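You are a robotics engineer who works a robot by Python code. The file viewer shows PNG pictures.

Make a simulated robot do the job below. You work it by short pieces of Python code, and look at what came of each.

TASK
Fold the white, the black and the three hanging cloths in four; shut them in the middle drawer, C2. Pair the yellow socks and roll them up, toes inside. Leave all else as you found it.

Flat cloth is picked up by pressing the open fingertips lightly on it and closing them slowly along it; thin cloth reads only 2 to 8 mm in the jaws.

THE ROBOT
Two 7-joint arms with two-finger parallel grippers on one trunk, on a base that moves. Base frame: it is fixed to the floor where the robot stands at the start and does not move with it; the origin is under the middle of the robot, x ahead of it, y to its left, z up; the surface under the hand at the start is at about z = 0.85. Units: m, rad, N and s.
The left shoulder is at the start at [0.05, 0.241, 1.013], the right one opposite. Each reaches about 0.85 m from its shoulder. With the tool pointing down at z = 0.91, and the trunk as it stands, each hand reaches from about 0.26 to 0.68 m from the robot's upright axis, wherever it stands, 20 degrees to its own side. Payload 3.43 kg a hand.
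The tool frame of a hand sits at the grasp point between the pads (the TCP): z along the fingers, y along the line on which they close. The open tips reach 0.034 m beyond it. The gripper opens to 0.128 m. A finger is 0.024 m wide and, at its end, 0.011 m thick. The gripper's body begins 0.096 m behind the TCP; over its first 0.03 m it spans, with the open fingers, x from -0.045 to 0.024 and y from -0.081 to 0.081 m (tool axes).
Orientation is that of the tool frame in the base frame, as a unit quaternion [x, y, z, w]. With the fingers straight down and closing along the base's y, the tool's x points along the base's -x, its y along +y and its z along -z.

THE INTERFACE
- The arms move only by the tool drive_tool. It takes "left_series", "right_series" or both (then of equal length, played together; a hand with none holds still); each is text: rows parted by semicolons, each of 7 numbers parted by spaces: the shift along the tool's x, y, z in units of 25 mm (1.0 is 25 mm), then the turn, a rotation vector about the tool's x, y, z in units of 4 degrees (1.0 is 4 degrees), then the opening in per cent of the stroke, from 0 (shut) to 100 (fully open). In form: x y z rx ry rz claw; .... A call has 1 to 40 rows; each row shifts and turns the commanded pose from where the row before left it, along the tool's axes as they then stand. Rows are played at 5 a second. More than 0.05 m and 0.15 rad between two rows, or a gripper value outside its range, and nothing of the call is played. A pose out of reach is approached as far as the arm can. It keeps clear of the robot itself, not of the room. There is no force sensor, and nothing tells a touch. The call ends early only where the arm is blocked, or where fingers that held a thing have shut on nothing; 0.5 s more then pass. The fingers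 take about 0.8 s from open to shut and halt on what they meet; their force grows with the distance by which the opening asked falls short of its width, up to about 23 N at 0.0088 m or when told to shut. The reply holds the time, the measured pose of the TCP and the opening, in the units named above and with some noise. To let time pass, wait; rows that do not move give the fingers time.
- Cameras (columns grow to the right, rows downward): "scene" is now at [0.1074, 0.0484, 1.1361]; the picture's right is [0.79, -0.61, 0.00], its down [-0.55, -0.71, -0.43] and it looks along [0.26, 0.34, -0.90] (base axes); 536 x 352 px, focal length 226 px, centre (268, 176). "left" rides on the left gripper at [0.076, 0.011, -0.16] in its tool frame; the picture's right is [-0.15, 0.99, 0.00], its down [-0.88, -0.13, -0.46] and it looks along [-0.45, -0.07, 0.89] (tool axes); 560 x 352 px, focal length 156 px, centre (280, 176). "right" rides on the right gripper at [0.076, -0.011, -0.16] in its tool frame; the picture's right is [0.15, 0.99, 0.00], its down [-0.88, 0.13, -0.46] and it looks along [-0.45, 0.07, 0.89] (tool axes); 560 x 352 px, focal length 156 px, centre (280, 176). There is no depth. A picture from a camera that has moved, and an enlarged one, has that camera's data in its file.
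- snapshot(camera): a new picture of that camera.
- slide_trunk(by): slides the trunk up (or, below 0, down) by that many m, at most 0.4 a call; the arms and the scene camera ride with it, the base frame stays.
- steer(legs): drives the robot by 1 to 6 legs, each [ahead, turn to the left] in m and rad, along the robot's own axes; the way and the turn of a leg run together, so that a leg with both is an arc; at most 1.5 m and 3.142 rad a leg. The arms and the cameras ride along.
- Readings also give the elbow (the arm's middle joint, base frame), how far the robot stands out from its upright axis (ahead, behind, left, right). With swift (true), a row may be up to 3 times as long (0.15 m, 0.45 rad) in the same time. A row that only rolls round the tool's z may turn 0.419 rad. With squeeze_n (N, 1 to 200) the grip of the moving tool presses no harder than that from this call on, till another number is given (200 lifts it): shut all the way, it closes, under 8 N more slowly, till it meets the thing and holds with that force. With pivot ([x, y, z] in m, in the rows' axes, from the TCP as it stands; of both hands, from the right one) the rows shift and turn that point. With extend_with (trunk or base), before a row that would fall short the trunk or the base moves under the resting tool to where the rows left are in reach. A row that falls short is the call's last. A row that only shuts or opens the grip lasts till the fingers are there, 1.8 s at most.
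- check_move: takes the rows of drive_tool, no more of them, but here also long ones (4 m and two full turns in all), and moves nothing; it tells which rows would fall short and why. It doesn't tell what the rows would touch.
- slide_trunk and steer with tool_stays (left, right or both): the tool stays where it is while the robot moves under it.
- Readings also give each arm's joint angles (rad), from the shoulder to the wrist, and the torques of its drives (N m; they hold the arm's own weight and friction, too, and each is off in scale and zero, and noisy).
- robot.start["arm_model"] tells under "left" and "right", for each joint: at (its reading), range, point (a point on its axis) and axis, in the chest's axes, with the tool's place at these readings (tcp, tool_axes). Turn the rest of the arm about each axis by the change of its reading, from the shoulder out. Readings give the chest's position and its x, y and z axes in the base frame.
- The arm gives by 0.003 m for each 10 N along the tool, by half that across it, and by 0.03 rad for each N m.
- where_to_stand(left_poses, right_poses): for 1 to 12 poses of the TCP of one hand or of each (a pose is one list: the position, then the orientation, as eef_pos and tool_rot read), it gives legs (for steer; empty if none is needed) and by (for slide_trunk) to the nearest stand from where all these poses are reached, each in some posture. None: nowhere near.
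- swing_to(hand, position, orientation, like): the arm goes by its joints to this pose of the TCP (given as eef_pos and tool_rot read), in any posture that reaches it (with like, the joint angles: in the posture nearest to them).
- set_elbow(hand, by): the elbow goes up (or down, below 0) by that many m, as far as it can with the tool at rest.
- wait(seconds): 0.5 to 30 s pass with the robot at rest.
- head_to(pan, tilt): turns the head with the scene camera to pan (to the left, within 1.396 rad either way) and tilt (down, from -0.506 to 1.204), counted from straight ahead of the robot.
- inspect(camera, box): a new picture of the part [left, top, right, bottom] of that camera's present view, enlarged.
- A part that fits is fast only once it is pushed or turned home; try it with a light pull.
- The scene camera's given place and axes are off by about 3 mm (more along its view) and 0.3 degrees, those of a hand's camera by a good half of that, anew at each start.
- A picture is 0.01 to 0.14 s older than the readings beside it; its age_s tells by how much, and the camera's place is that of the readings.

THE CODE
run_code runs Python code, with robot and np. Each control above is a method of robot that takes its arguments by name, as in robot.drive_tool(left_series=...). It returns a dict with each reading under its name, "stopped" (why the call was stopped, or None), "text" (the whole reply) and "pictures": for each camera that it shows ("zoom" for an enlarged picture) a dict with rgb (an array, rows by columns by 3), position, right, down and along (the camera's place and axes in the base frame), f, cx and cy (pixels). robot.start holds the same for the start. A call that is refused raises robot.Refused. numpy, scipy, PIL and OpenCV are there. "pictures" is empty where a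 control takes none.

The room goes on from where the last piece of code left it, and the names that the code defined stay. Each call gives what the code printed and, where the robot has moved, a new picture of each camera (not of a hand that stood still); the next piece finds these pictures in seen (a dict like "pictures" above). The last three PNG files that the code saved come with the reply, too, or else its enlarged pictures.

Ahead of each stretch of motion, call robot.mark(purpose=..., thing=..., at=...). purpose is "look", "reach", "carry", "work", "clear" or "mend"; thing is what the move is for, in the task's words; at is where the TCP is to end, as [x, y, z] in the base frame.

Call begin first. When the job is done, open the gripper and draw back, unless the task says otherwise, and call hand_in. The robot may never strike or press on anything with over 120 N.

Request:
begin()

```text
The code runs in /workdir/runs/start0.
t: 0.0
left_eef_pos: [0.1978, 0.2324, 0.5967]
left_tool_rot: [0.0, 1.0, 0.0, 0.0]
left_finger_gap: 0.128
left_joint angles: [-0.188, 0.92, -0.607, 2.491, 0.567, -1.681, 1.012]
left_joint torques: [1.47, 5.44, 2.51, 5.03, -0.03, 0.01, -0.04]
left_elbow: [0.029, 0.481, 0.817]
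right_eef_pos: [0.4395, 0.0137, 0.9999]
right_tool_rot: [0.0, 1.0, -0.001, 0.0]
right_finger_gap: 0.128
right_joint angles: [2.176, 0.096, -1.7, 1.262, -0.979, 1.696, -1.979]
right_joint torques: [14.04, 1.72, 8.12, -2.88, -0.02, 0.22, -0.08]
right_elbow: [0.307, -0.251, 1.188]
trunk travel left (down, up): [-0.184, 0.217]
robot x, y, heading: [0.0005, -0.0001, 0.0]
stands out: [0.48, 0.28, 0.55, 0.31]
chest position: [-0.0, -0.0, 1.013]
chest axes: [[1.0, 0.0, 0.0], [0.0, 1.0, 0.0], [0.0, 0.0, 1.0]]
head pan, tilt: [0.913, 1.127]
at 0 s; pictures: scene, right, left
```

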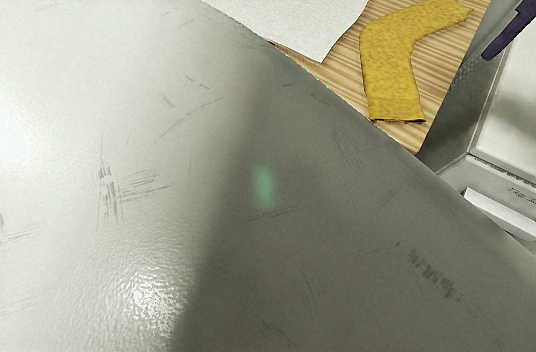

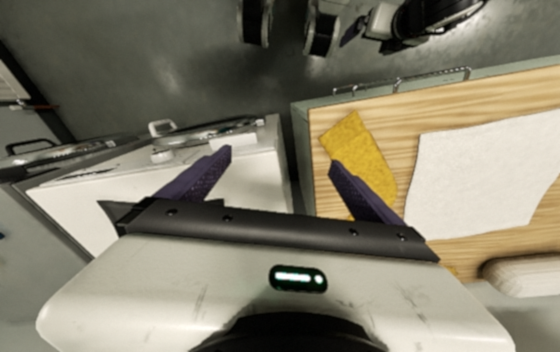

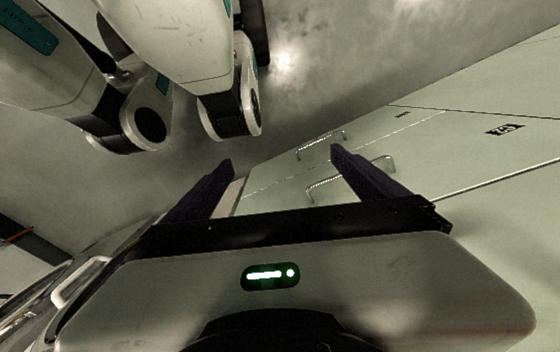

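```python
import json
s=robot.start
for k,v in s.items():
    if k=='pictures':
        for c,p in v.items():
            print(c,{kk:(vv if kk!='rgb' else vv.shape) for kk,vv in p.items()})
    else: print(k,':',v)
print([m for m in dir(robot) if not m.startswith('_')])
```

```text
stopped : None
text : t: 0.0
left_eef_pos: [0.1978, 0.2324, 0.5967]
left_tool_rot: [0.0, 1.0, 0.0, 0.0]
left_finger_gap: 0.128
left_joint angles: [-0.188, 0.92, -0.607, 2.491, 0.567, -1.681, 1.012]
left_joint torques: [1.47, 5.44, 2.51, 5.03, -0.03, 0.01, -0.04]
left_elbow: [0.029, 0.481, 0.817]
right_eef_pos: [0.4395, 0.0137, 0.9999]
right_tool_rot: [0.0, 1.0, -0.001, 0.0]
right_finger_gap: 0.128
right_joint angles: [2.176, 0.096, -1.7, 1.262, -0.979, 1.696, -1.979]
right_joint torques: [14.04, 1.72, 8.12, -2.88, -0.02, 0.22, -0.08]
right_elbow: [0.307, -0.251, 1.188]
trunk travel left (down, up): [-0.184, 0.217]
robot x, y, heading: [0.0005, -0.0001, 0.0]
stands out: [0.48, 0.28, 0.55, 0.31]
chest position: [-0.0, -0.0, 1.013]
chest axes: [[1.0, 0.0, 0.0], [0.0, 1.0, 0.0], [0.0, 0.0, 1.0]]
head pan, tilt: [0.913, 1.127]
t : 0.0
left_eef_pos : [0.1978, 0.2324, 0.5967]
left_tool_rot : [0.0, 1.0, 0.0, 0.0]
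left_finger_gap : 0.128
left_joint angles : [-0.188, 0.92, -0.607, 2.491, 0.567, -1.681, 1.012]
left_joint torques : [1.47, 5.44, 2.51, 5.03, -0.03, 0.01, -0.04]
left_elbow : [0.029, 0.481, 0.817]
right_eef_pos : [0.4395, 0.0137, 0.9999]
right_tool_rot : [0.0, 1.0, -0.001, 0.0]
right_finger_gap : 0.128
right_joint angles : [2.176, 0.096, -1.7, 1.262, -0.979, 1.696, -1.979]
right_joint torques : [14.04, 1.72, 8.12, -2.88, -0.02, 0.22, -0.08]
right_elbow : [0.307, -0.251, 1.188]
trunk travel left (down, up) : [-0.184, 0.217]
robot x, y, heading : [0.0005, -0.0001, 0.0]
stands out : [0.48, 0.28, 0.55, 0.31]
chest position : [-0.0, -0.0, 1.013]
chest axes : [[1.0, 0.0, 0.0], [0.0, 1.0, 0.0], [0.0, 0.0, 1.0]]
head pan, tilt : [0.913, 1.127]
scene {'position': array([0.1074, 0.0484, 1.1361]), 'right': array([ 0.7908, -0.6121,  0.    ]), 'down': array([-0.553 , -0.7145, -0.4286]), 'along': array([ 0.2623,  0.3389, -0.9035]), 'f': 225.8, 'cx': 268.0, 'cy': 176.0, 'age_s': 0.048, 'rgb': (352, 536, 3)}
right {'position': array([0.3646, 0.0023, 1.1582]), 'right': array([-0.1465,  0.9892, -0.0016]), 'down': array([0.8801, 0.1311, 0.4563]), 'along': array([ 0.4516,  0.0654, -0.8898]), 'f': 156.4, 'cx': 280.0, 'cy': 176.0, 'age_s': 0.045, 'rgb': (352, 560, 3)}
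left {'position': array([0.1223, 0.2433, 0.7568]), 'right': array([0.1457, 0.9893, 0.001 ]), 'down': array([ 0.8803, -0.1302,  0.4562]), 'along': array([ 0.4515, -0.0655, -0.8899]), 'f': 156.4, 'cx': 280.0, 'cy': 176.0, 'age_s': 0.049, 'rgb': (352, 560, 3)}
arm_model : {'left': {'at': [-0.18797, 0.92014, -0.60755, 2.49041, 0.56793, -1.68093, 1.01177], 'range': [[-1.15192, 2.96706], [-0.40143, 2.56563], [-2.56563, 2.56563], [0.03491, 2.51327], [-2.86234, 2.86234], [-2.00713, 2.00713], [-3.00197, 3.00197]], 'point': [[0.05, 0.1768, 0.0], [0.05, 0.2412, 0.0], [0.0395, 0.3152, -0.0553], [0.0294, 0.4809, -0.1965], [0.0901, 0.4042, -0.2027], [0.1977, 0.2323, -0.1803], [0.1977, 0.2323, -0.2353]], 'axis': [[0.0, -1.0, 0.0], [0.9824, 0.0, -0.1868], [0.1131, -0.7957, 0.595], [-0.6829, -0.4973, -0.5351], [-0.5275, 0.8425, -0.1098], [-0.8475, -0.5307, -0.0006], [-0.0004, -0.0004, 1.0]], 'slides': [False, False, False, False, False, False, False], 'tcp': [0.1978, 0.2324, -0.4163], 'tool_axes': [[-1.0, -0.0004, -0.0004], [-0.0004, 1.0, 0.0004], [0.0004, 0.0004, -1.0]]}, 'right': {'at': [2.17643, 0.09669, -1.69925, 1.26187, -0.97843, 1.69663, -1.97833], 'range': [[-1.15192, 2.96706], [-0.40143, 2.56563], [-2.56563, 2.56563], [0.03491, 2.51327], [-2.86234, 2.86234], [-2.00713, 2.00713], [-3.00197, 3.00197]], 'point': [[0.05, -0.1767, 0.0], [0.05, -0.2411, 0.0], [0.1261, -0.2501, 0.0527], [0.3067, -0.2513, 0.1747], [0.3591, -0.1717, 0.1976], [0.4393, 0.0142, 0.2229], [0.4394, 0.0141, 0.1679]], 'axis': [[0.0, -1.0, 0.0], [0.5693, 0.0, -0.8221], [0.8183, -0.0965, 0.5667], [-0.5545, 0.1275, 0.8224], [0.3932, 0.9111, 0.1239], [-0.9181, 0.3964, -0.0015], [0.0007, -0.0022, -1.0]], 'slides': [False, False, False, False, False, False, False], 'tcp': [0.4395, 0.0137, -0.0131], 'tool_axes': [[-1.0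, 0.0, -0.0007], [0.0, 1.0, -0.0022], [0.0007, -0.0022, -1.0]]}}
['Refused', 'start']
at 0 s; pictures: none, as the robot has not moved
```

```python
import numpy as np, cv2
from PIL import Image
from scipy.spatial.transform import Rotation as Rot
np.set_printoptions(precision=4,suppress=True)
P={}
def save(p,name,scale=1):
    im=Image.fromarray(p['rgb'] if isinstance(p,dict) else p)
    if scale!=1: im=im.resize((int(im.width*scale),int(im.height*scale)),Image.LANCZOS)
    im.save(name+'.png')
def ray(p,u,v):
    d=p['along']+p['right']*(u-p['cx'])/p['f']+p['down']*(v-p['cy'])/p['f']
    return np.array(p['position']),d/np.linalg.norm(d)
def onz(p,u,v,z):
    o,d=ray(p,u,v); return o+d*(z-o[2])/d[2]
def proj(p,X):
    d=np.array(X)-p['position']; 
    return np.array([p['cx']+p['f']*(d@p['right'])/(d@p['along']),p['cy']+p['f']*(d@p['down'])/(d@p['along'])])
def tri(*obs):
    A=np.zeros((3,3));b=np.zeros(3);rs=[]
    for p,u,v in obs:
        o,d=ray(p,u,v);M=np.eye(3)-np.outer(d,d);A+=M;b+=M@o;rs.append((o,M))
    X=np.linalg.solve(A,b)
    return X,[float(np.linalg.norm(M@(X-o))) for o,M in rs]
P['s0']=robot.start['pictures']['scene'];P['r0']=robot.start['pictures']['right'];P['l0']=robot.start['pictures']['left']
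robot.mark(purpose='look',thing='the room, cloths and socks',at=[0.4395,0.0137,0.9999])
r=robot.head_to(pan=0.75,tilt=0.45)
print(r['text'])
P['a1']=r['pictures']['scene'] if r['pictures'] else robot.snapshot(camera='scene')['pictures']['scene']
save(P['a1'],'a1',2)
```

```text
t: 1.4
left_eef_pos: [0.1978, 0.2324, 0.5967]
left_tool_rot: [0.0, 1.0, 0.0, 0.0]
left_finger_gap: 0.128
left_joint angles: [-0.188, 0.92, -0.607, 2.491, 0.567, -1.681, 1.012]
left_joint torques: [1.47, 5.37, 2.5, 5.05, -0.05, 0.04, -0.04]
left_elbow: [0.029, 0.481, 0.817]
right_eef_pos: [0.4395, 0.0137, 0.9999]
right_tool_rot: [0.0, 1.0, -0.001, 0.0]
right_finger_gap: 0.128
right_joint angles: [2.176, 0.096, -1.7, 1.262, -0.979, 1.696, -1.979]
right_joint torques: [14.12, 2.14, 8.04, -2.64, 0.03, 0.16, -0.12]
right_elbow: [0.307, -0.251, 1.188]
trunk travel left (down, up): [-0.184, 0.217]
robot x, y, heading: [0.0005, -0.0001, 0.0]
stands out: [0.48, 0.28, 0.55, 0.31]
chest position: [-0.0, -0.0, 1.013]
chest axes: [[1.0, 0.0, 0.0], [0.0, 1.0, 0.0], [0.0, 0.0, 1.0]]
head pan, tilt: [0.752, 0.449]
at 1 s; pictures: scene, a1.png
```

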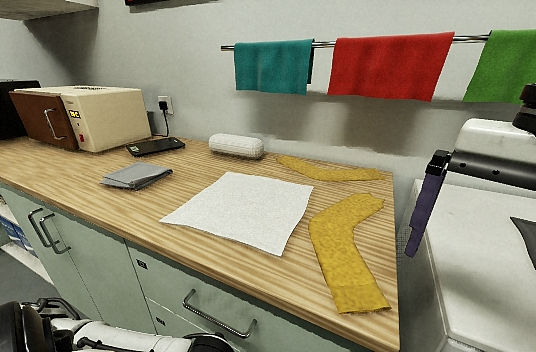

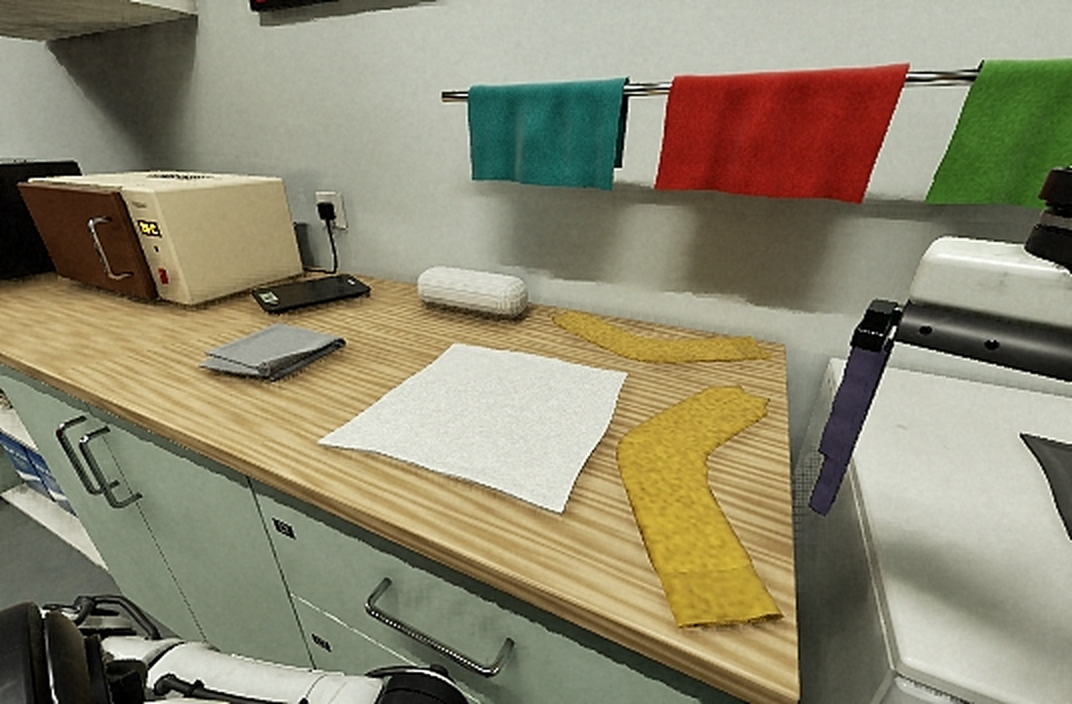

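```python
def head(pan,tilt,name,scale=2):
    r=robot.head_to(pan=pan,tilt=tilt)
    p=r['pictures'].get('scene') if r['pictures'] else None
    if p is None: p=robot.snapshot(camera='scene')['pictures']['scene']
    P[name]=p; save(p,name,scale); return p
def show(p): print({k:v for k,v in p.items() if k!='rgb'})
show(P['a1'])
p=head(-0.3,0.4,'a2');show(p)
```

```text
{'position': array([0.1371, 0.0628, 1.1901]), 'right': array([ 0.6832, -0.7302,  0.    ]), 'down': array([-0.3171, -0.2966, -0.9008]), 'along': array([ 0.6578,  0.6154, -0.4342]), 'f': 225.8, 'cx': 268.0, 'cy': 176.0, 'age_s': 0.027}
{'position': array([ 0.1585, -0.0275,  1.1945]), 'right': array([-0.2966, -0.955 ,  0.    ]), 'down': array([-0.373 ,  0.1159, -0.9206]), 'along': array([ 0.8791, -0.2731, -0.3906]), 'f': 225.8, 'cx': 268.0, 'cy': 176.0, 'age_s': 0.023}
at 3 s; pictures: scene, a2.png
```

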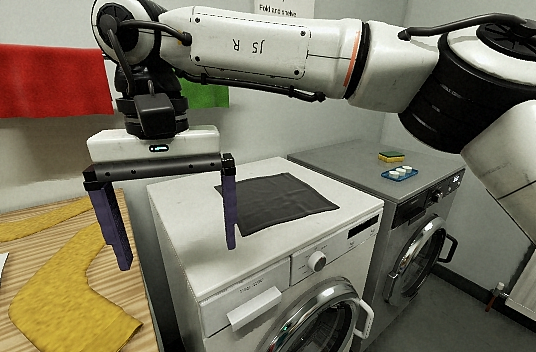

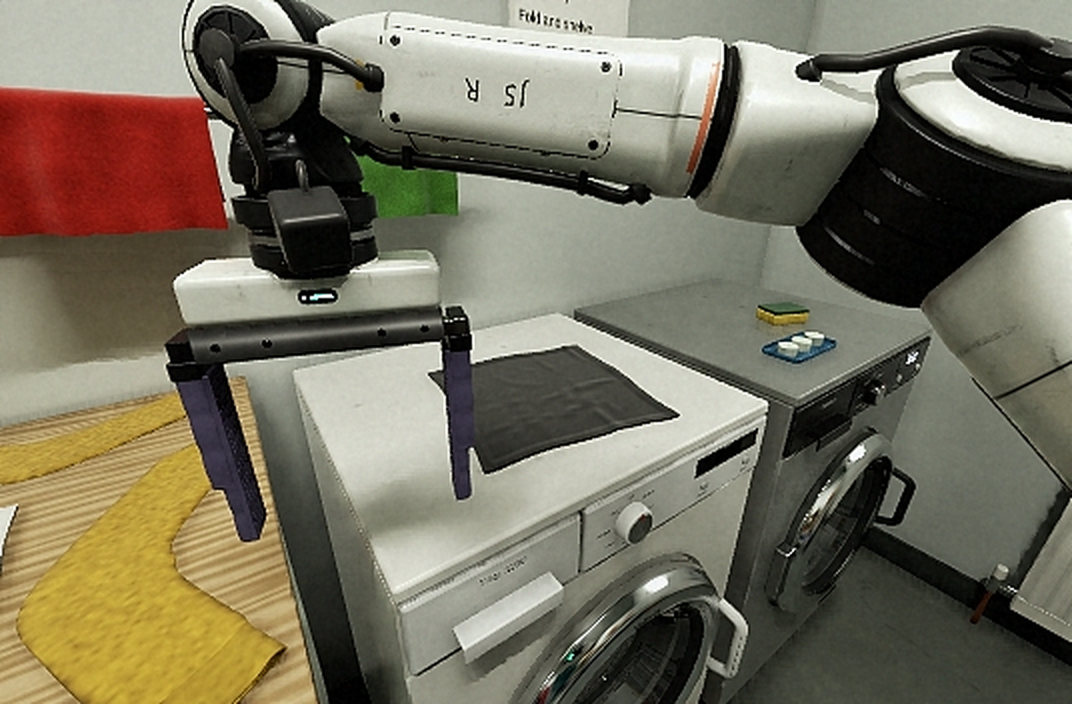

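```python
p=head(0.15,0.0,'a3');show(p)
```

```text
{'position': array([0.159 , 0.0136, 1.2317]), 'right': array([ 0.1507, -0.9886,  0.    ]), 'down': array([ 0.0001,  0.    , -1.    ]), 'along': array([0.9886, 0.1507, 0.0001]), 'f': 225.8, 'cx': 268.0, 'cy': 176.0, 'age_s': 0.053}
at 4 s; pictures: scene, a3.png
```

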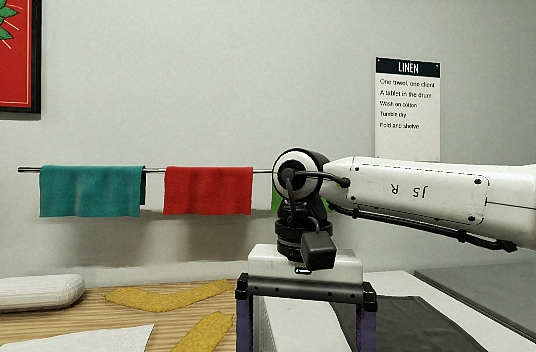

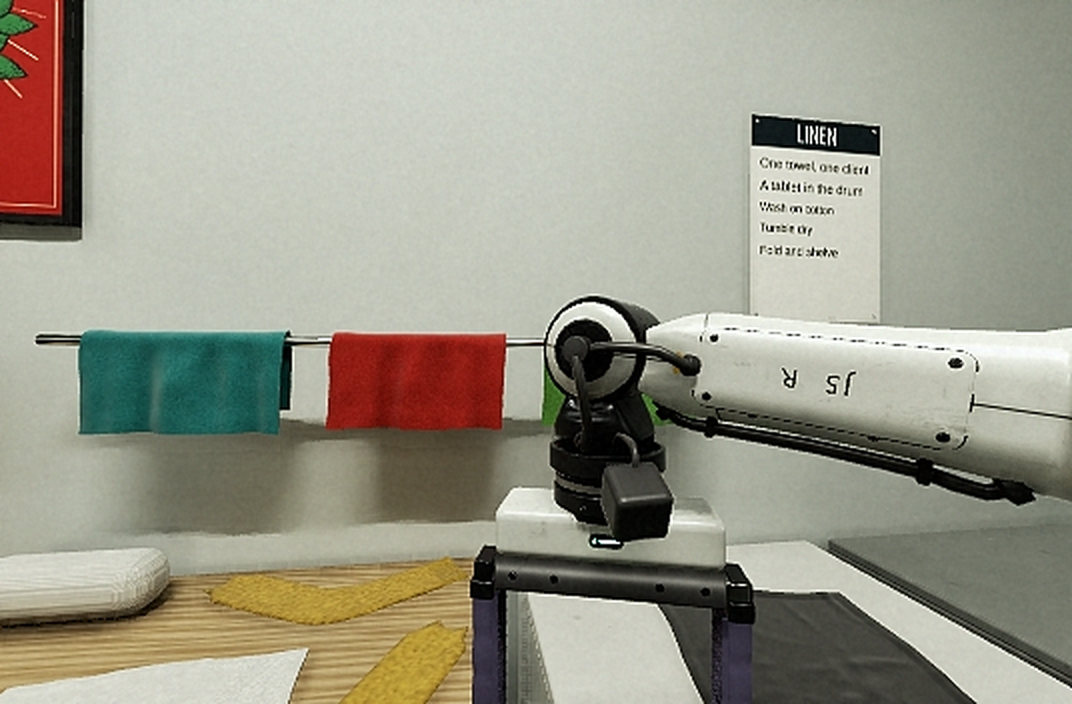

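```python
save(P['r0'],'r0',2)
print(tri((P['a1'],281,256),(P['r0'],420,134)))
print(tri((P['a1'],313.5,186.5),(P['a3'],153.5,324.5)))
print(tri((P['a1'],313.5,186.5),(P['s0'],367,0)))
print(tri((P['a1'],281,256),(P['s0'],321.5,62.5),(P['r0'],420,134)))
for nm,uv in dict(FL=(160,221),FR=(281,256),BR=(313.5,186.5),BL=(227.5,172),cfr=(399,349),cbr=(392.5,172),cfl=(0,178),cbl=(190,138)).items():
    print(nm,onz(P['a1'],*uv,0.85))
```

```text
(array([0.3885, 0.2645, 0.8669]), [0.0007110715779770832, 0.0007110715779772193])
(array([0.6365, 0.3542, 0.8866]), [0.0011823298050079082, 0.0011823298050076146])
(array([1.0633, 0.6135, 0.6188]), [0.010387133042882888, 0.010387133042882756])
(array([0.3882, 0.2628, 0.8692]), [0.0015413040206728472, 0.0011190269848029713, 0.000563511771953659])
FL [0.2855 0.5646 0.85  ]
FR [0.4011 0.2742 0.85  ]
BR [0.6948 0.3875 0.85  ]
BL [0.5769 0.674  0.85  ]
cfr [0.3825 0.0521 0.85  ]
cbr [0.9829 0.2401 0.85  ]
cfl [0.0172 1.2007 0.85  ]
cbl [0.7089 1.167  0.85  ]
at 4 s; pictures: r0.png
```

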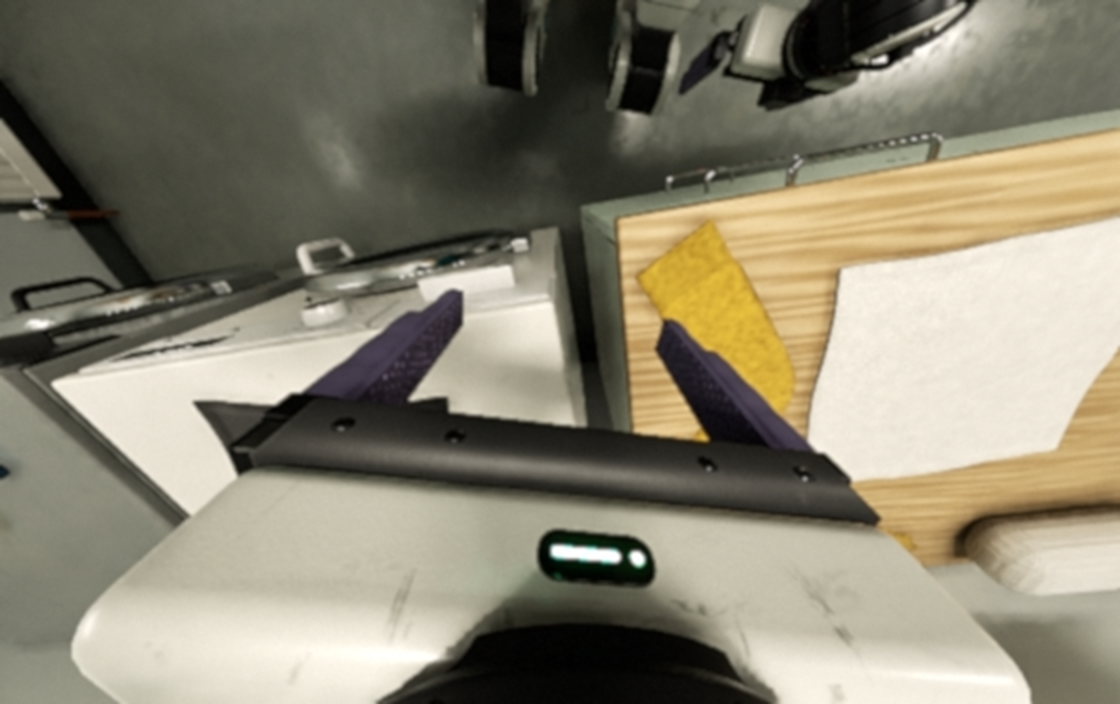

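```python
def zoom(cam,box,name,scale=1):
    r=robot.inspect(camera=cam,box=list(box)); p=r['pictures']['zoom']; P[name]=p; save(p,name,scale); return p
p=zoom('scene',[10,150,170,255],'z1');show(p);print(p['rgb'].shape)
p=zoom('scene',[150,150,310,255],'z2');show(p)
p=zoom('scene',[0,250,240,352],'z3');show(p)
```

```text
{'position': array([0.159 , 0.0136, 1.2317]), 'right': array([ 0.1507, -0.9886,  0.    ]), 'down': array([ 0.0001,  0.    , -1.    ]), 'along': array([0.9886, 0.1507, 0.0001]), 'f': 756.6, 'cx': 864.3, 'cy': 87.2, 'age_s': 0.053}
(352, 536, 3)
{'position': array([0.159 , 0.0136, 1.2317]), 'right': array([ 0.1507, -0.9886,  0.    ]), 'down': array([ 0.0001,  0.    , -1.    ]), 'along': array([0.9886, 0.1507, 0.0001]), 'f': 756.6, 'cx': 395.3, 'cy': 87.2, 'age_s': 0.053}
{'position': array([0.159 , 0.0136, 1.2317]), 'right': array([ 0.1507, -0.9886,  0.    ]), 'down': array([ 0.0001,  0.    , -1.    ]), 'along': array([0.9886, 0.1507, 0.0001]), 'f': 504.4, 'cx': 598.5, 'cy': -41.1, 'age_s': 0.053}
at 4 s; pictures: z1.png, z2.png, z3.png
```

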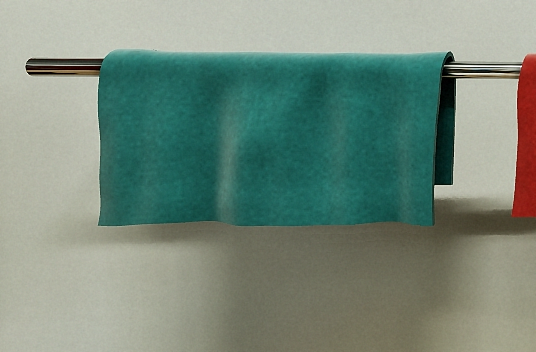

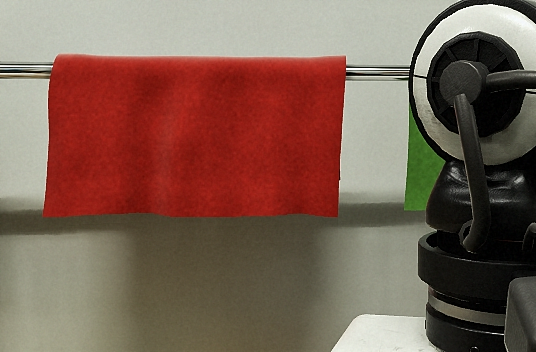

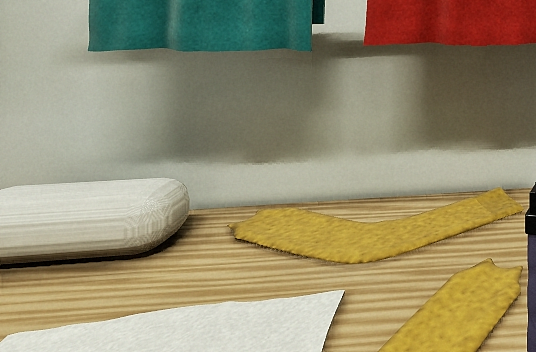

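```python
p=head(0.85,0.7,'a4');show(p)
```

```text
{'position': array([0.126 , 0.0638, 1.1678]), 'right': array([ 0.7519, -0.6592,  0.    ]), 'down': array([-0.4251, -0.4849, -0.7643]), 'along': array([ 0.5038,  0.5747, -0.6449]), 'f': 225.8, 'cx': 268.0, 'cy': 176.0, 'age_s': 0.052}
at 6 s; pictures: scene, a4.png
```

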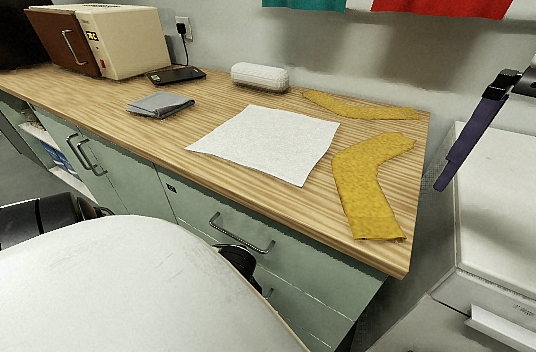

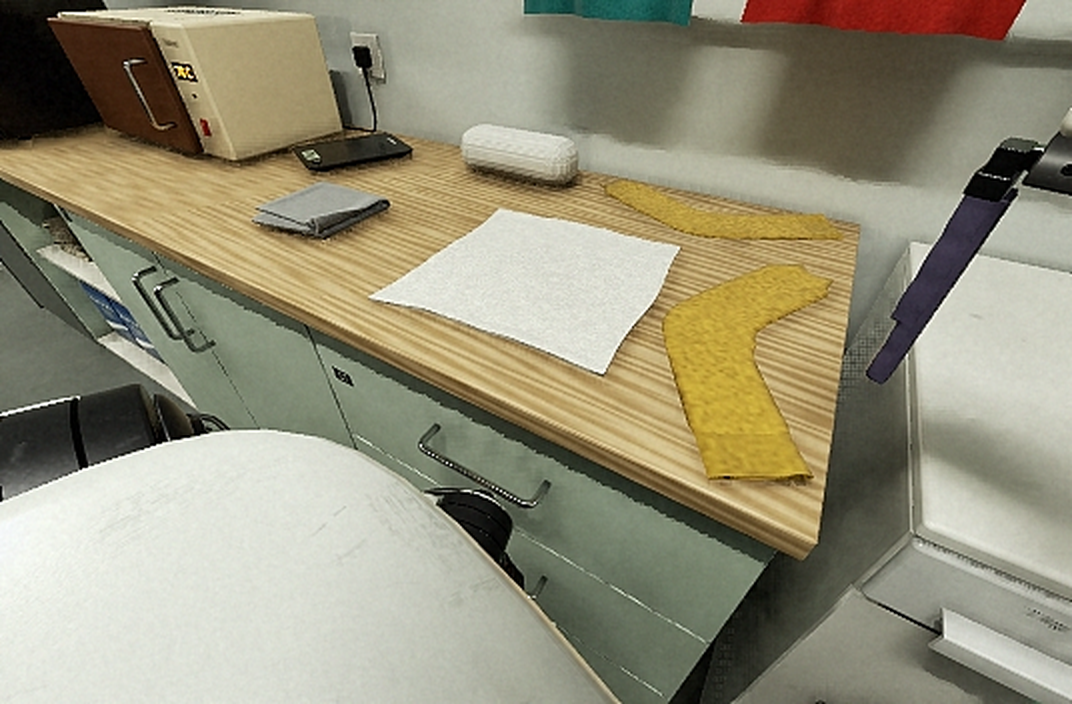

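```python
p=zoom('scene',[170,90,360,200],'z4',2)
p=zoom('scene',[290,75,440,255],'z5',2)
p=zoom('left',[280,80,560,240],'z6',2)
```

```text
at 6 s; pictures: z4.png, z5.png, z6.png
```

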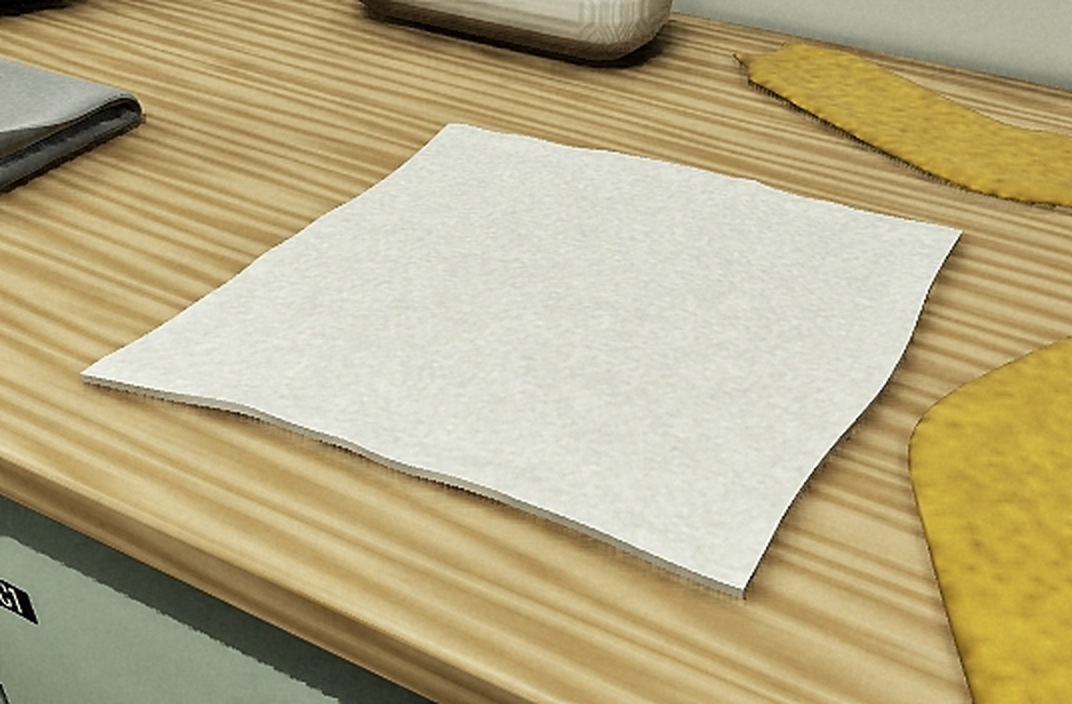

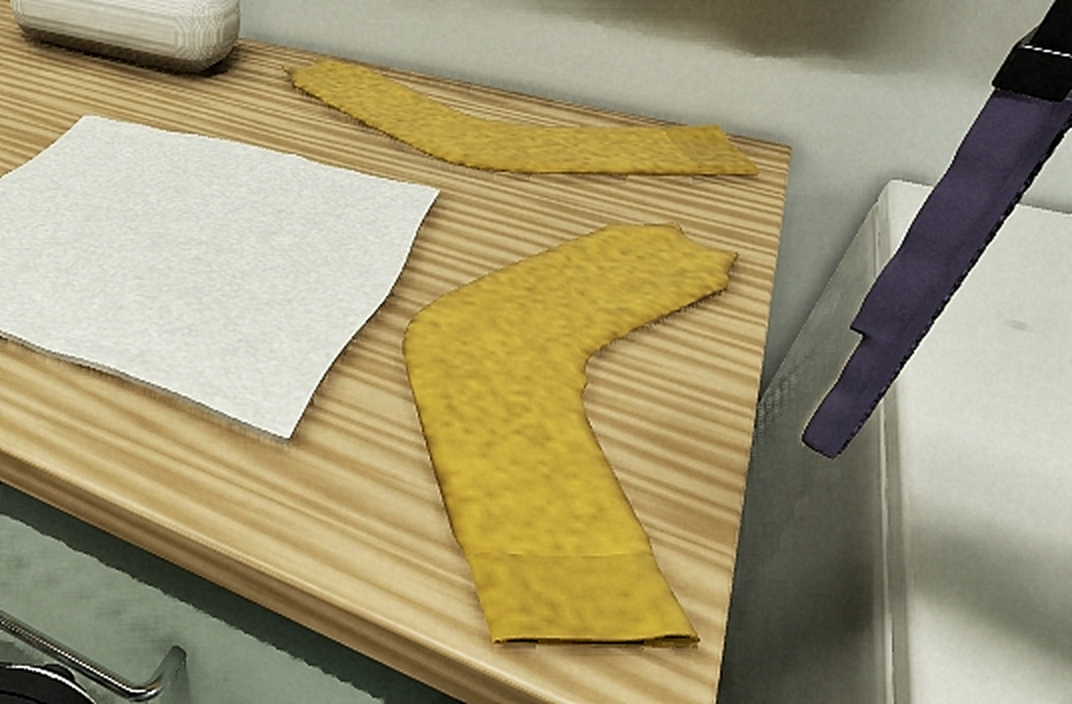

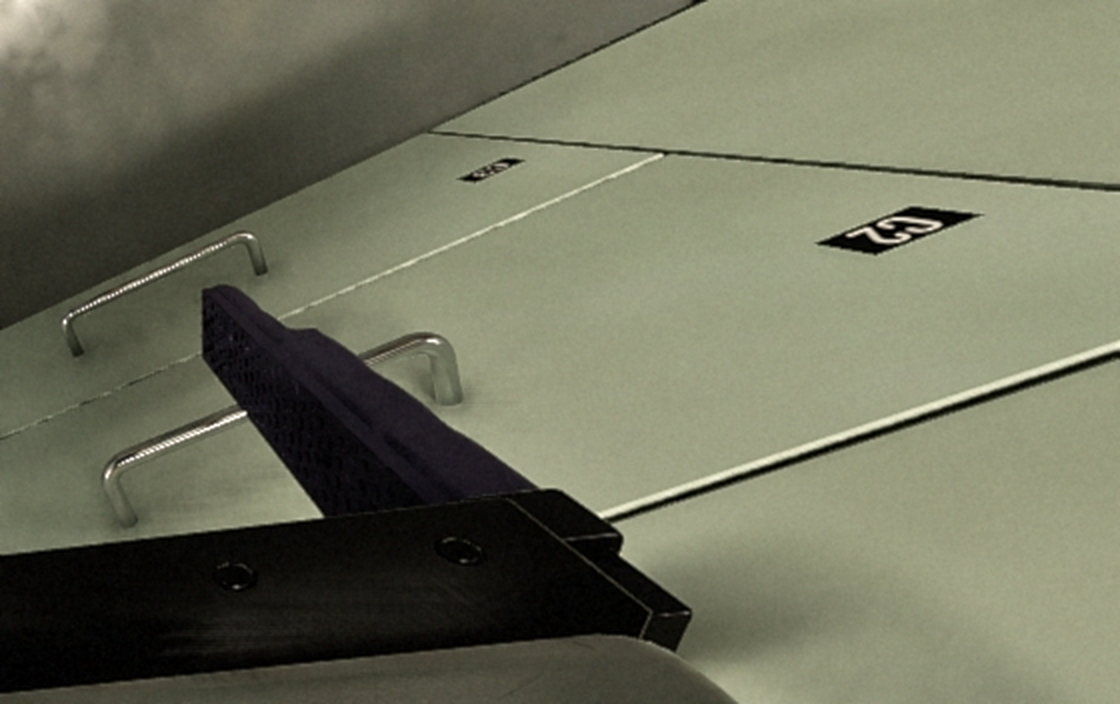

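```python
p=zoom('right',[290,70,450,170],'z7',2)
p=zoom('scene',[280,170,430,290],'z8',2)
```

```text
at 6 s; pictures: z7.png, z8.png
```

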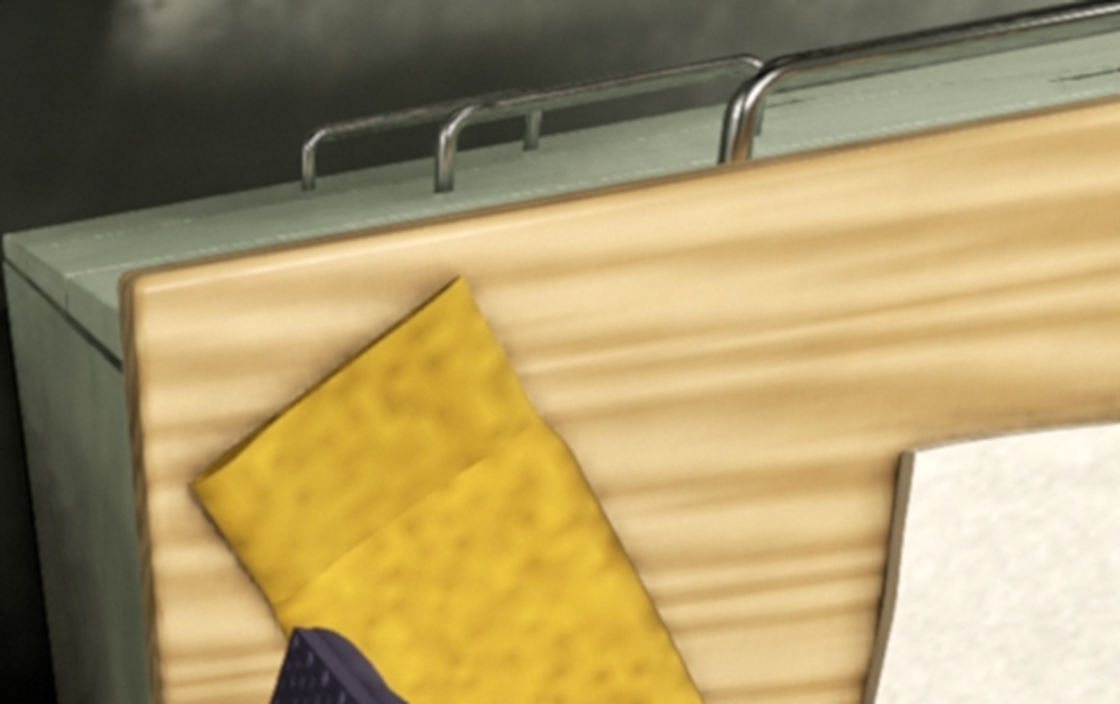

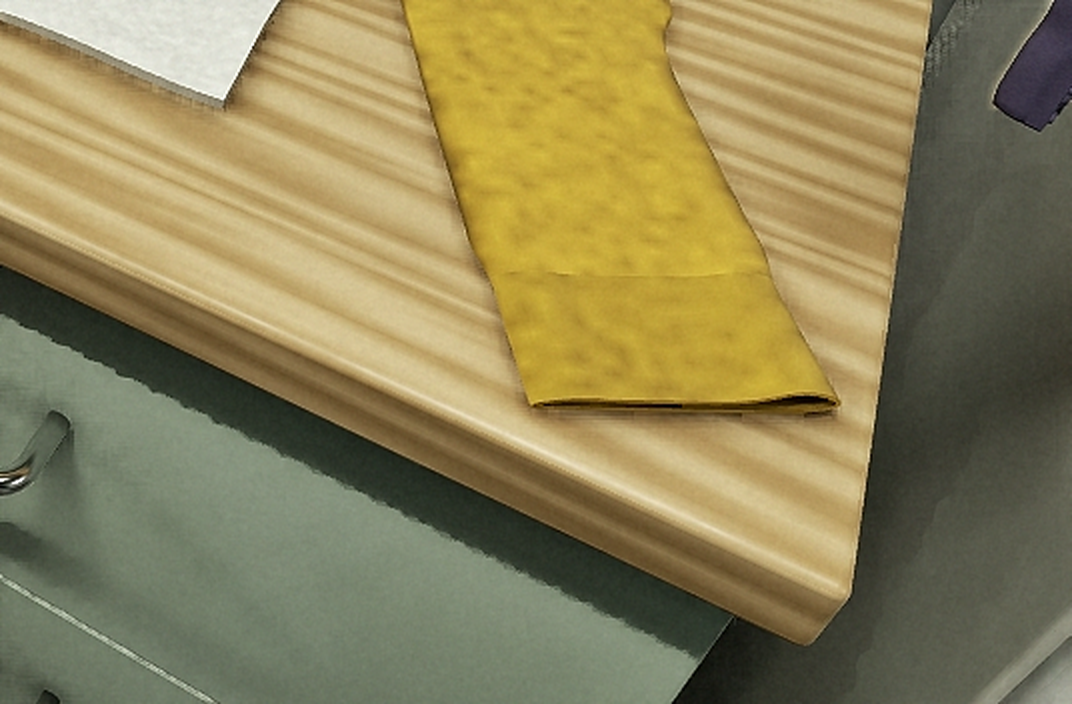

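```python
def T2(*obs): # coordinates read from 2x pictures
    return tri(*[(P[n],u/2,v/2) for n,u,v in obs])
print('cloth FR top',T2(('z7',914,452),('z8',224,99)))
print('cloth FR bot',T2(('z7',902,452),('z8',224,107)))
print('sock c1',T2(('z7',461,277),('z8',530,404)))
print('sock c2',T2(('z7',193,483),('z8',838,402)))
print('counter corner',T2(('z7',133,283),('z8',848,590)))
print('C1 handle root',T2(('z7',738,165),('z8',58,420)))
# counter edge line from a4
for uv in [(806,540),(500,402),(200,262),(0,170)]:
    print(onz(P['a4'],uv[0]/2,uv[1]/2,0.862))
for uv in [(818,540),(860,226)]:
    print(onz(P['a4'],uv[0]/2,uv[1]/2,0.862))
```

```text
cloth FR top (array([0.3887, 0.264 , 0.8683]), [0.001136168394803553, 0.0011361683948036116])
cloth FR bot (array([0.3894, 0.2642, 0.8643]), [0.0013398948447046523, 0.001339894844704423])
sock c1 (array([0.3654, 0.1328, 0.8636]), [0.00212774544743648, 0.002127745447436655])
sock c2 (array([0.4238, 0.0787, 0.8681]), [0.00242749510842684, 0.0024274951084268756])
counter corner (array([0.3789, 0.0536, 0.8608]), [0.0018560431622700818, 0.0018560431622700981])
C1 handle root (array([0.3202, 0.2672, 0.7455]), [0.00016005074576972946, 0.00016005074576959193])
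[0.3725 0.057  0.862 ]
[0.2923 0.3042 0.862 ]
[0.1441 0.7851 0.862 ]
[-0.0713  1.4731  0.862 ]
[0.3789 0.0515 0.862 ]
[0.9491 0.2317 0.862 ]
at 6 s; pictures: none, as the robot has not moved
```

```python
TH=0.305; ZC=0.863
RW=Rot.from_euler('z',TH).as_matrix()   # room->base
def W(u,v=None,z=None):
    if v is None: u,v,z=u
    return RW@np.array([u,v,z],float)
def Rm(p): return RW.T@np.array(p,float)
def ortho(p,z,ur,vr,res=0.001,name=None,grid=0.05):
    if isinstance(p,str): p=P[p]
    us=np.arange(ur[1],ur[0],-res); vs=np.arange(vr[1],vr[0],-res)
    Vv,Uu=np.meshgrid(vs,us)
    X=np.stack([Uu,Vv,np.full_like(Uu,z)],-1)@RW.T-p['position']
    a=X@p['along']; a=np.where(a>1e-3,a,1e-6)
    mx=(p['cx']+p['f']*(X@p['right'])/a-0.5).astype(np.float32); my=(p['cy']+p['f']*(X@p['down'])/a-0.5).astype(np.float32)
    im=cv2.remap(np.ascontiguousarray(p['rgb']),np.clip(mx,-5,3000),np.clip(my,-5,3000),cv2.INTER_CUBIC)
    if grid:
        ov=im.copy()
        for u in np.arange(np.ceil(ur[0]/grid)*grid,ur[1],grid):
            y=int(round((ur[1]-u)/res)); cv2.line(ov,(0,y),(im.shape[1],y),(0,0,255),1)
        for v in np.arange(np.ceil(vr[0]/grid)*grid,vr[1],grid):
            x=int(round((vr[1]-v)/res)); cv2.line(ov,(x,0),(x,im.shape[0]),(0,0,255),1)
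        im=cv2.addWeighted(ov,0.3,im,0.7,0)
        for u in np.arange(np.ceil(ur[0]/grid)*grid,ur[1],grid):
            y=int(round((ur[1]-u)/res)); cv2.putText(im,'%.2f'%u,(1,y-2),cv2.FONT_HERSHEY_SIMPLEX,0.38,(255,0,0),1,cv2.LINE_AA)
        for v in np.arange(np.ceil(vr[0]/grid)*grid,vr[1],grid):
            x=int(round((vr[1]-v)/res)); cv2.putText(im,'%.2f'%v,(x+1,10),cv2.FONT_HERSHEY_SIMPLEX,0.38,(255,0,0),1,cv2.LINE_AA)
    if name: Image.fromarray(im).save(name+'.png')
    return im
def rz(n,u,v,z=None,s=2): return Rm(onz(P[n],u/s,v/s,ZC if z is None else z))
ortho('a4',ZC+0.003,(0.3,1.05),(-0.15,1.15),0.001,'o1')
ortho('a2',0.853,(0.3,1.05),(-0.85,0.1),0.001,'o2')
for nm,uv in dict(FL=(81,375),FR=(744,591),BR=(963,232),BL=(449,124)).items(): print(nm,rz('z4',*uv,ZC+0.005))
def RT(*obs):
    X,e=T2(*obs); return Rm(X),np.round(e,4)
# rail and hanging cloths
print('rail end',RT(('a1',443,97),('a3',37,340)))
print('teal BL',RT(('a1',471,179),('a3',79,433)))
print('teal BR',RT(('a1',612,190),('a3',280,433)))
print('red BL',RT(('a1',655,188),('a3',327,428)))
print('red BR',RT(('a1',862,203),('a3',501,428),('a2',227,228)))
print('red TR',RT(('a1',910,64),('a3',506,334),('a2',204,98)))
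print('green BL',RT(('a1',926,201),('a3',542,424)))
print('washer BL corner',RT(('a4',912,243),('a2',296,371)))
```

```text
FL [0.4244 0.4309 0.868 ]
FR [0.4479 0.1336 0.868 ]
BR [0.7466 0.1508 0.868 ]
BL [0.7231 0.4488 0.868 ]
rail end (array([0.8358, 0.5153, 1.2458]), array([0.002, 0.002]))
teal BL (array([0.8589, 0.4854, 1.1207]), array([0.001, 0.001]))
teal BR (array([0.8521, 0.2283, 1.1148]), array([0.001, 0.001]))
red BL (array([0.8457, 0.1627, 1.1212]), array([0.0011, 0.0011]))
red BR (array([ 0.818 , -0.0865,  1.1188]), array([0.0021, 0.0018, 0.0003]))
red TR (array([ 0.8413, -0.0964,  1.2592]), array([0.001 , 0.0015, 0.0012]))
green BL (array([ 0.8267, -0.1485,  1.1225]), array([0.001, 0.001]))
washer BL corner (array([ 0.9678, -0.1358,  0.8553]), array([0.0005, 0.0005]))
at 6 s; pictures: o1.png, o2.png
```

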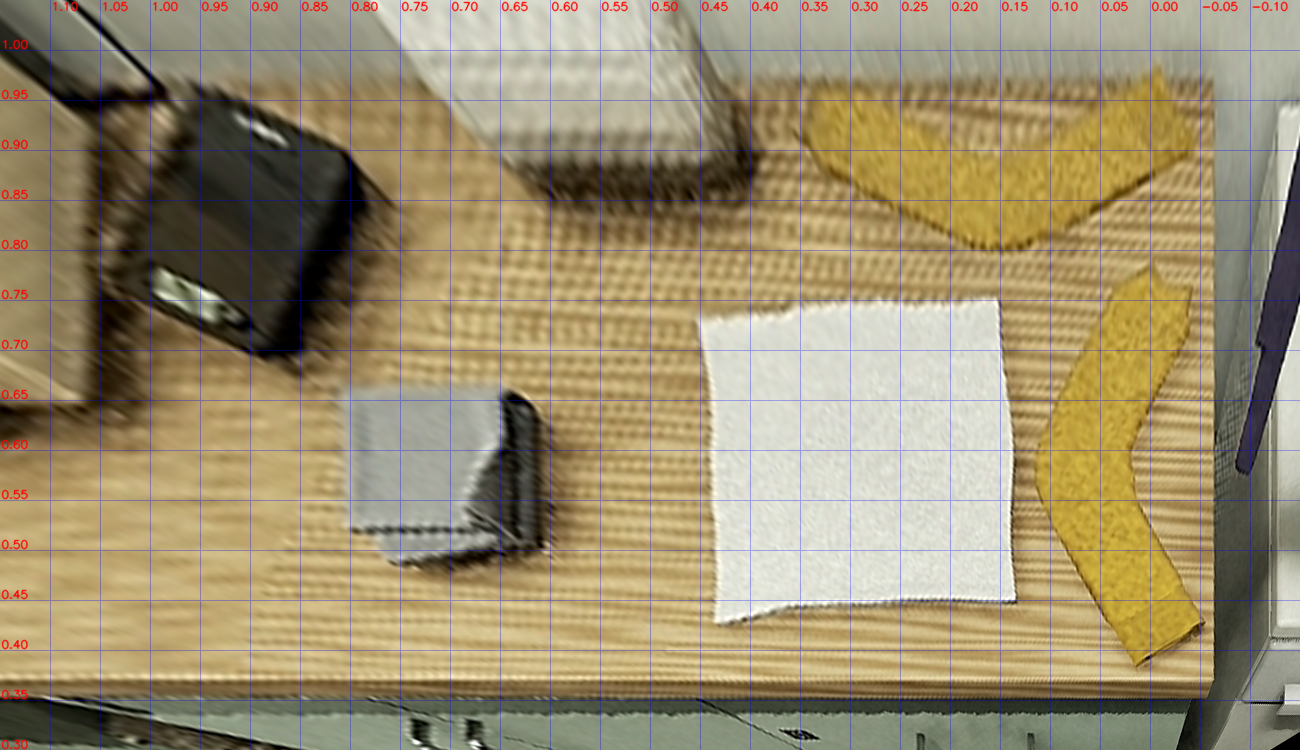

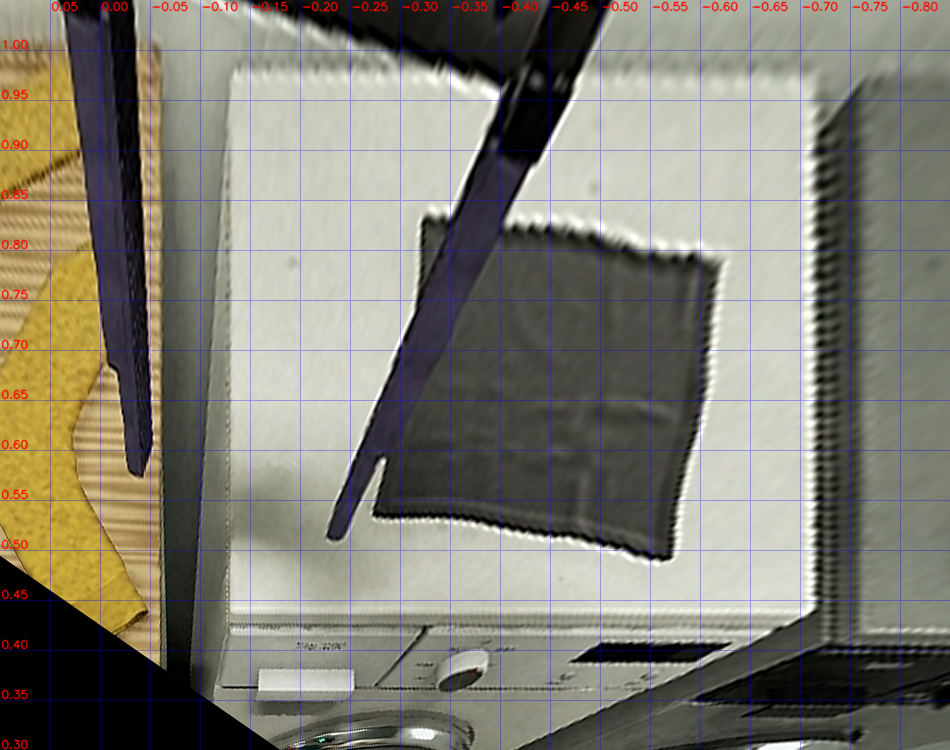

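```python
from scipy.optimize import least_squares
AM=robot.start['arm_model']
def fk(h,q):
    m=AM[h]; R=np.eye(3); t=np.zeros(3); pts=[]
    for i in range(7):
        a=np.array(m['axis'][i]);a=a/np.linalg.norm(a);p=np.array(m['point'][i])
        pts.append(R@p+t)
        Ri=Rot.from_rotvec(a*(q[i]-m['at'][i])).as_matrix()
        t=R@(p-Ri@p)+t; R=R@Ri
    return R@np.array(m['tcp'])+t, R@np.array(m['tool_axes']).T, np.array(pts)
for h in AM:
    p,R,pts=fk(h,np.zeros(7)); print(h,p,'\n',R,'\n',pts)
    print([np.linalg.norm(pts[a]-pts[b]) for a,b in [(1,3),(3,5)]],np.linalg.norm(p-pts[5]))
print('knee?',tri((P['r0'],320,55),(P['l0'],232,135)), tri((P['r0'],256,45),(P['l0'],135,153)))
p=zoom('left',[0,0,300,190],'z9',2)
```

```text
left [ 0.0502  0.2411 -0.846 ] 
 [[-1.      0.0002  0.    ]
 [ 0.0002  1.     -0.0001]
 [-0.     -0.0001 -1.    ]] 
 [[ 0.05    0.1768  0.    ]
 [ 0.05    0.2412  0.    ]
 [ 0.05    0.2412 -0.093 ]
 [ 0.0701  0.2412 -0.31  ]
 [ 0.0502  0.2412 -0.4059]
 [ 0.0502  0.2411 -0.61  ]
 [ 0.0502  0.2411 -0.665 ]]
[np.float64(0.3106339816647875), np.float64(0.30064900306760944)] 0.23600004478952738
right [ 0.05  -0.241 -0.846] 
 [[-1.      0.      0.0002]
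 [ 0.      1.      0.    ]
 [-0.0002  0.     -1.    ]] 
 [[ 0.05   -0.1767  0.    ]
 [ 0.05   -0.2411  0.    ]
 [ 0.05   -0.2411 -0.093 ]
 [ 0.07   -0.2411 -0.31  ]
 [ 0.0501 -0.2411 -0.406 ]
 [ 0.0501 -0.2411 -0.61  ]
 [ 0.05   -0.241  -0.665 ]]
[np.float64(0.3106766412586817), np.float64(0.3006617242216567)] 0.2360006260957655
knee? (array([0.193 , 0.1296, 0.3953]), [0.009836113983121033, 0.009836113983121095]) (array([ 0.1994, -0.1192,  0.3918]), [0.00712145778062825, 0.007121457780628262])
at 6 s; pictures: z9.png
```

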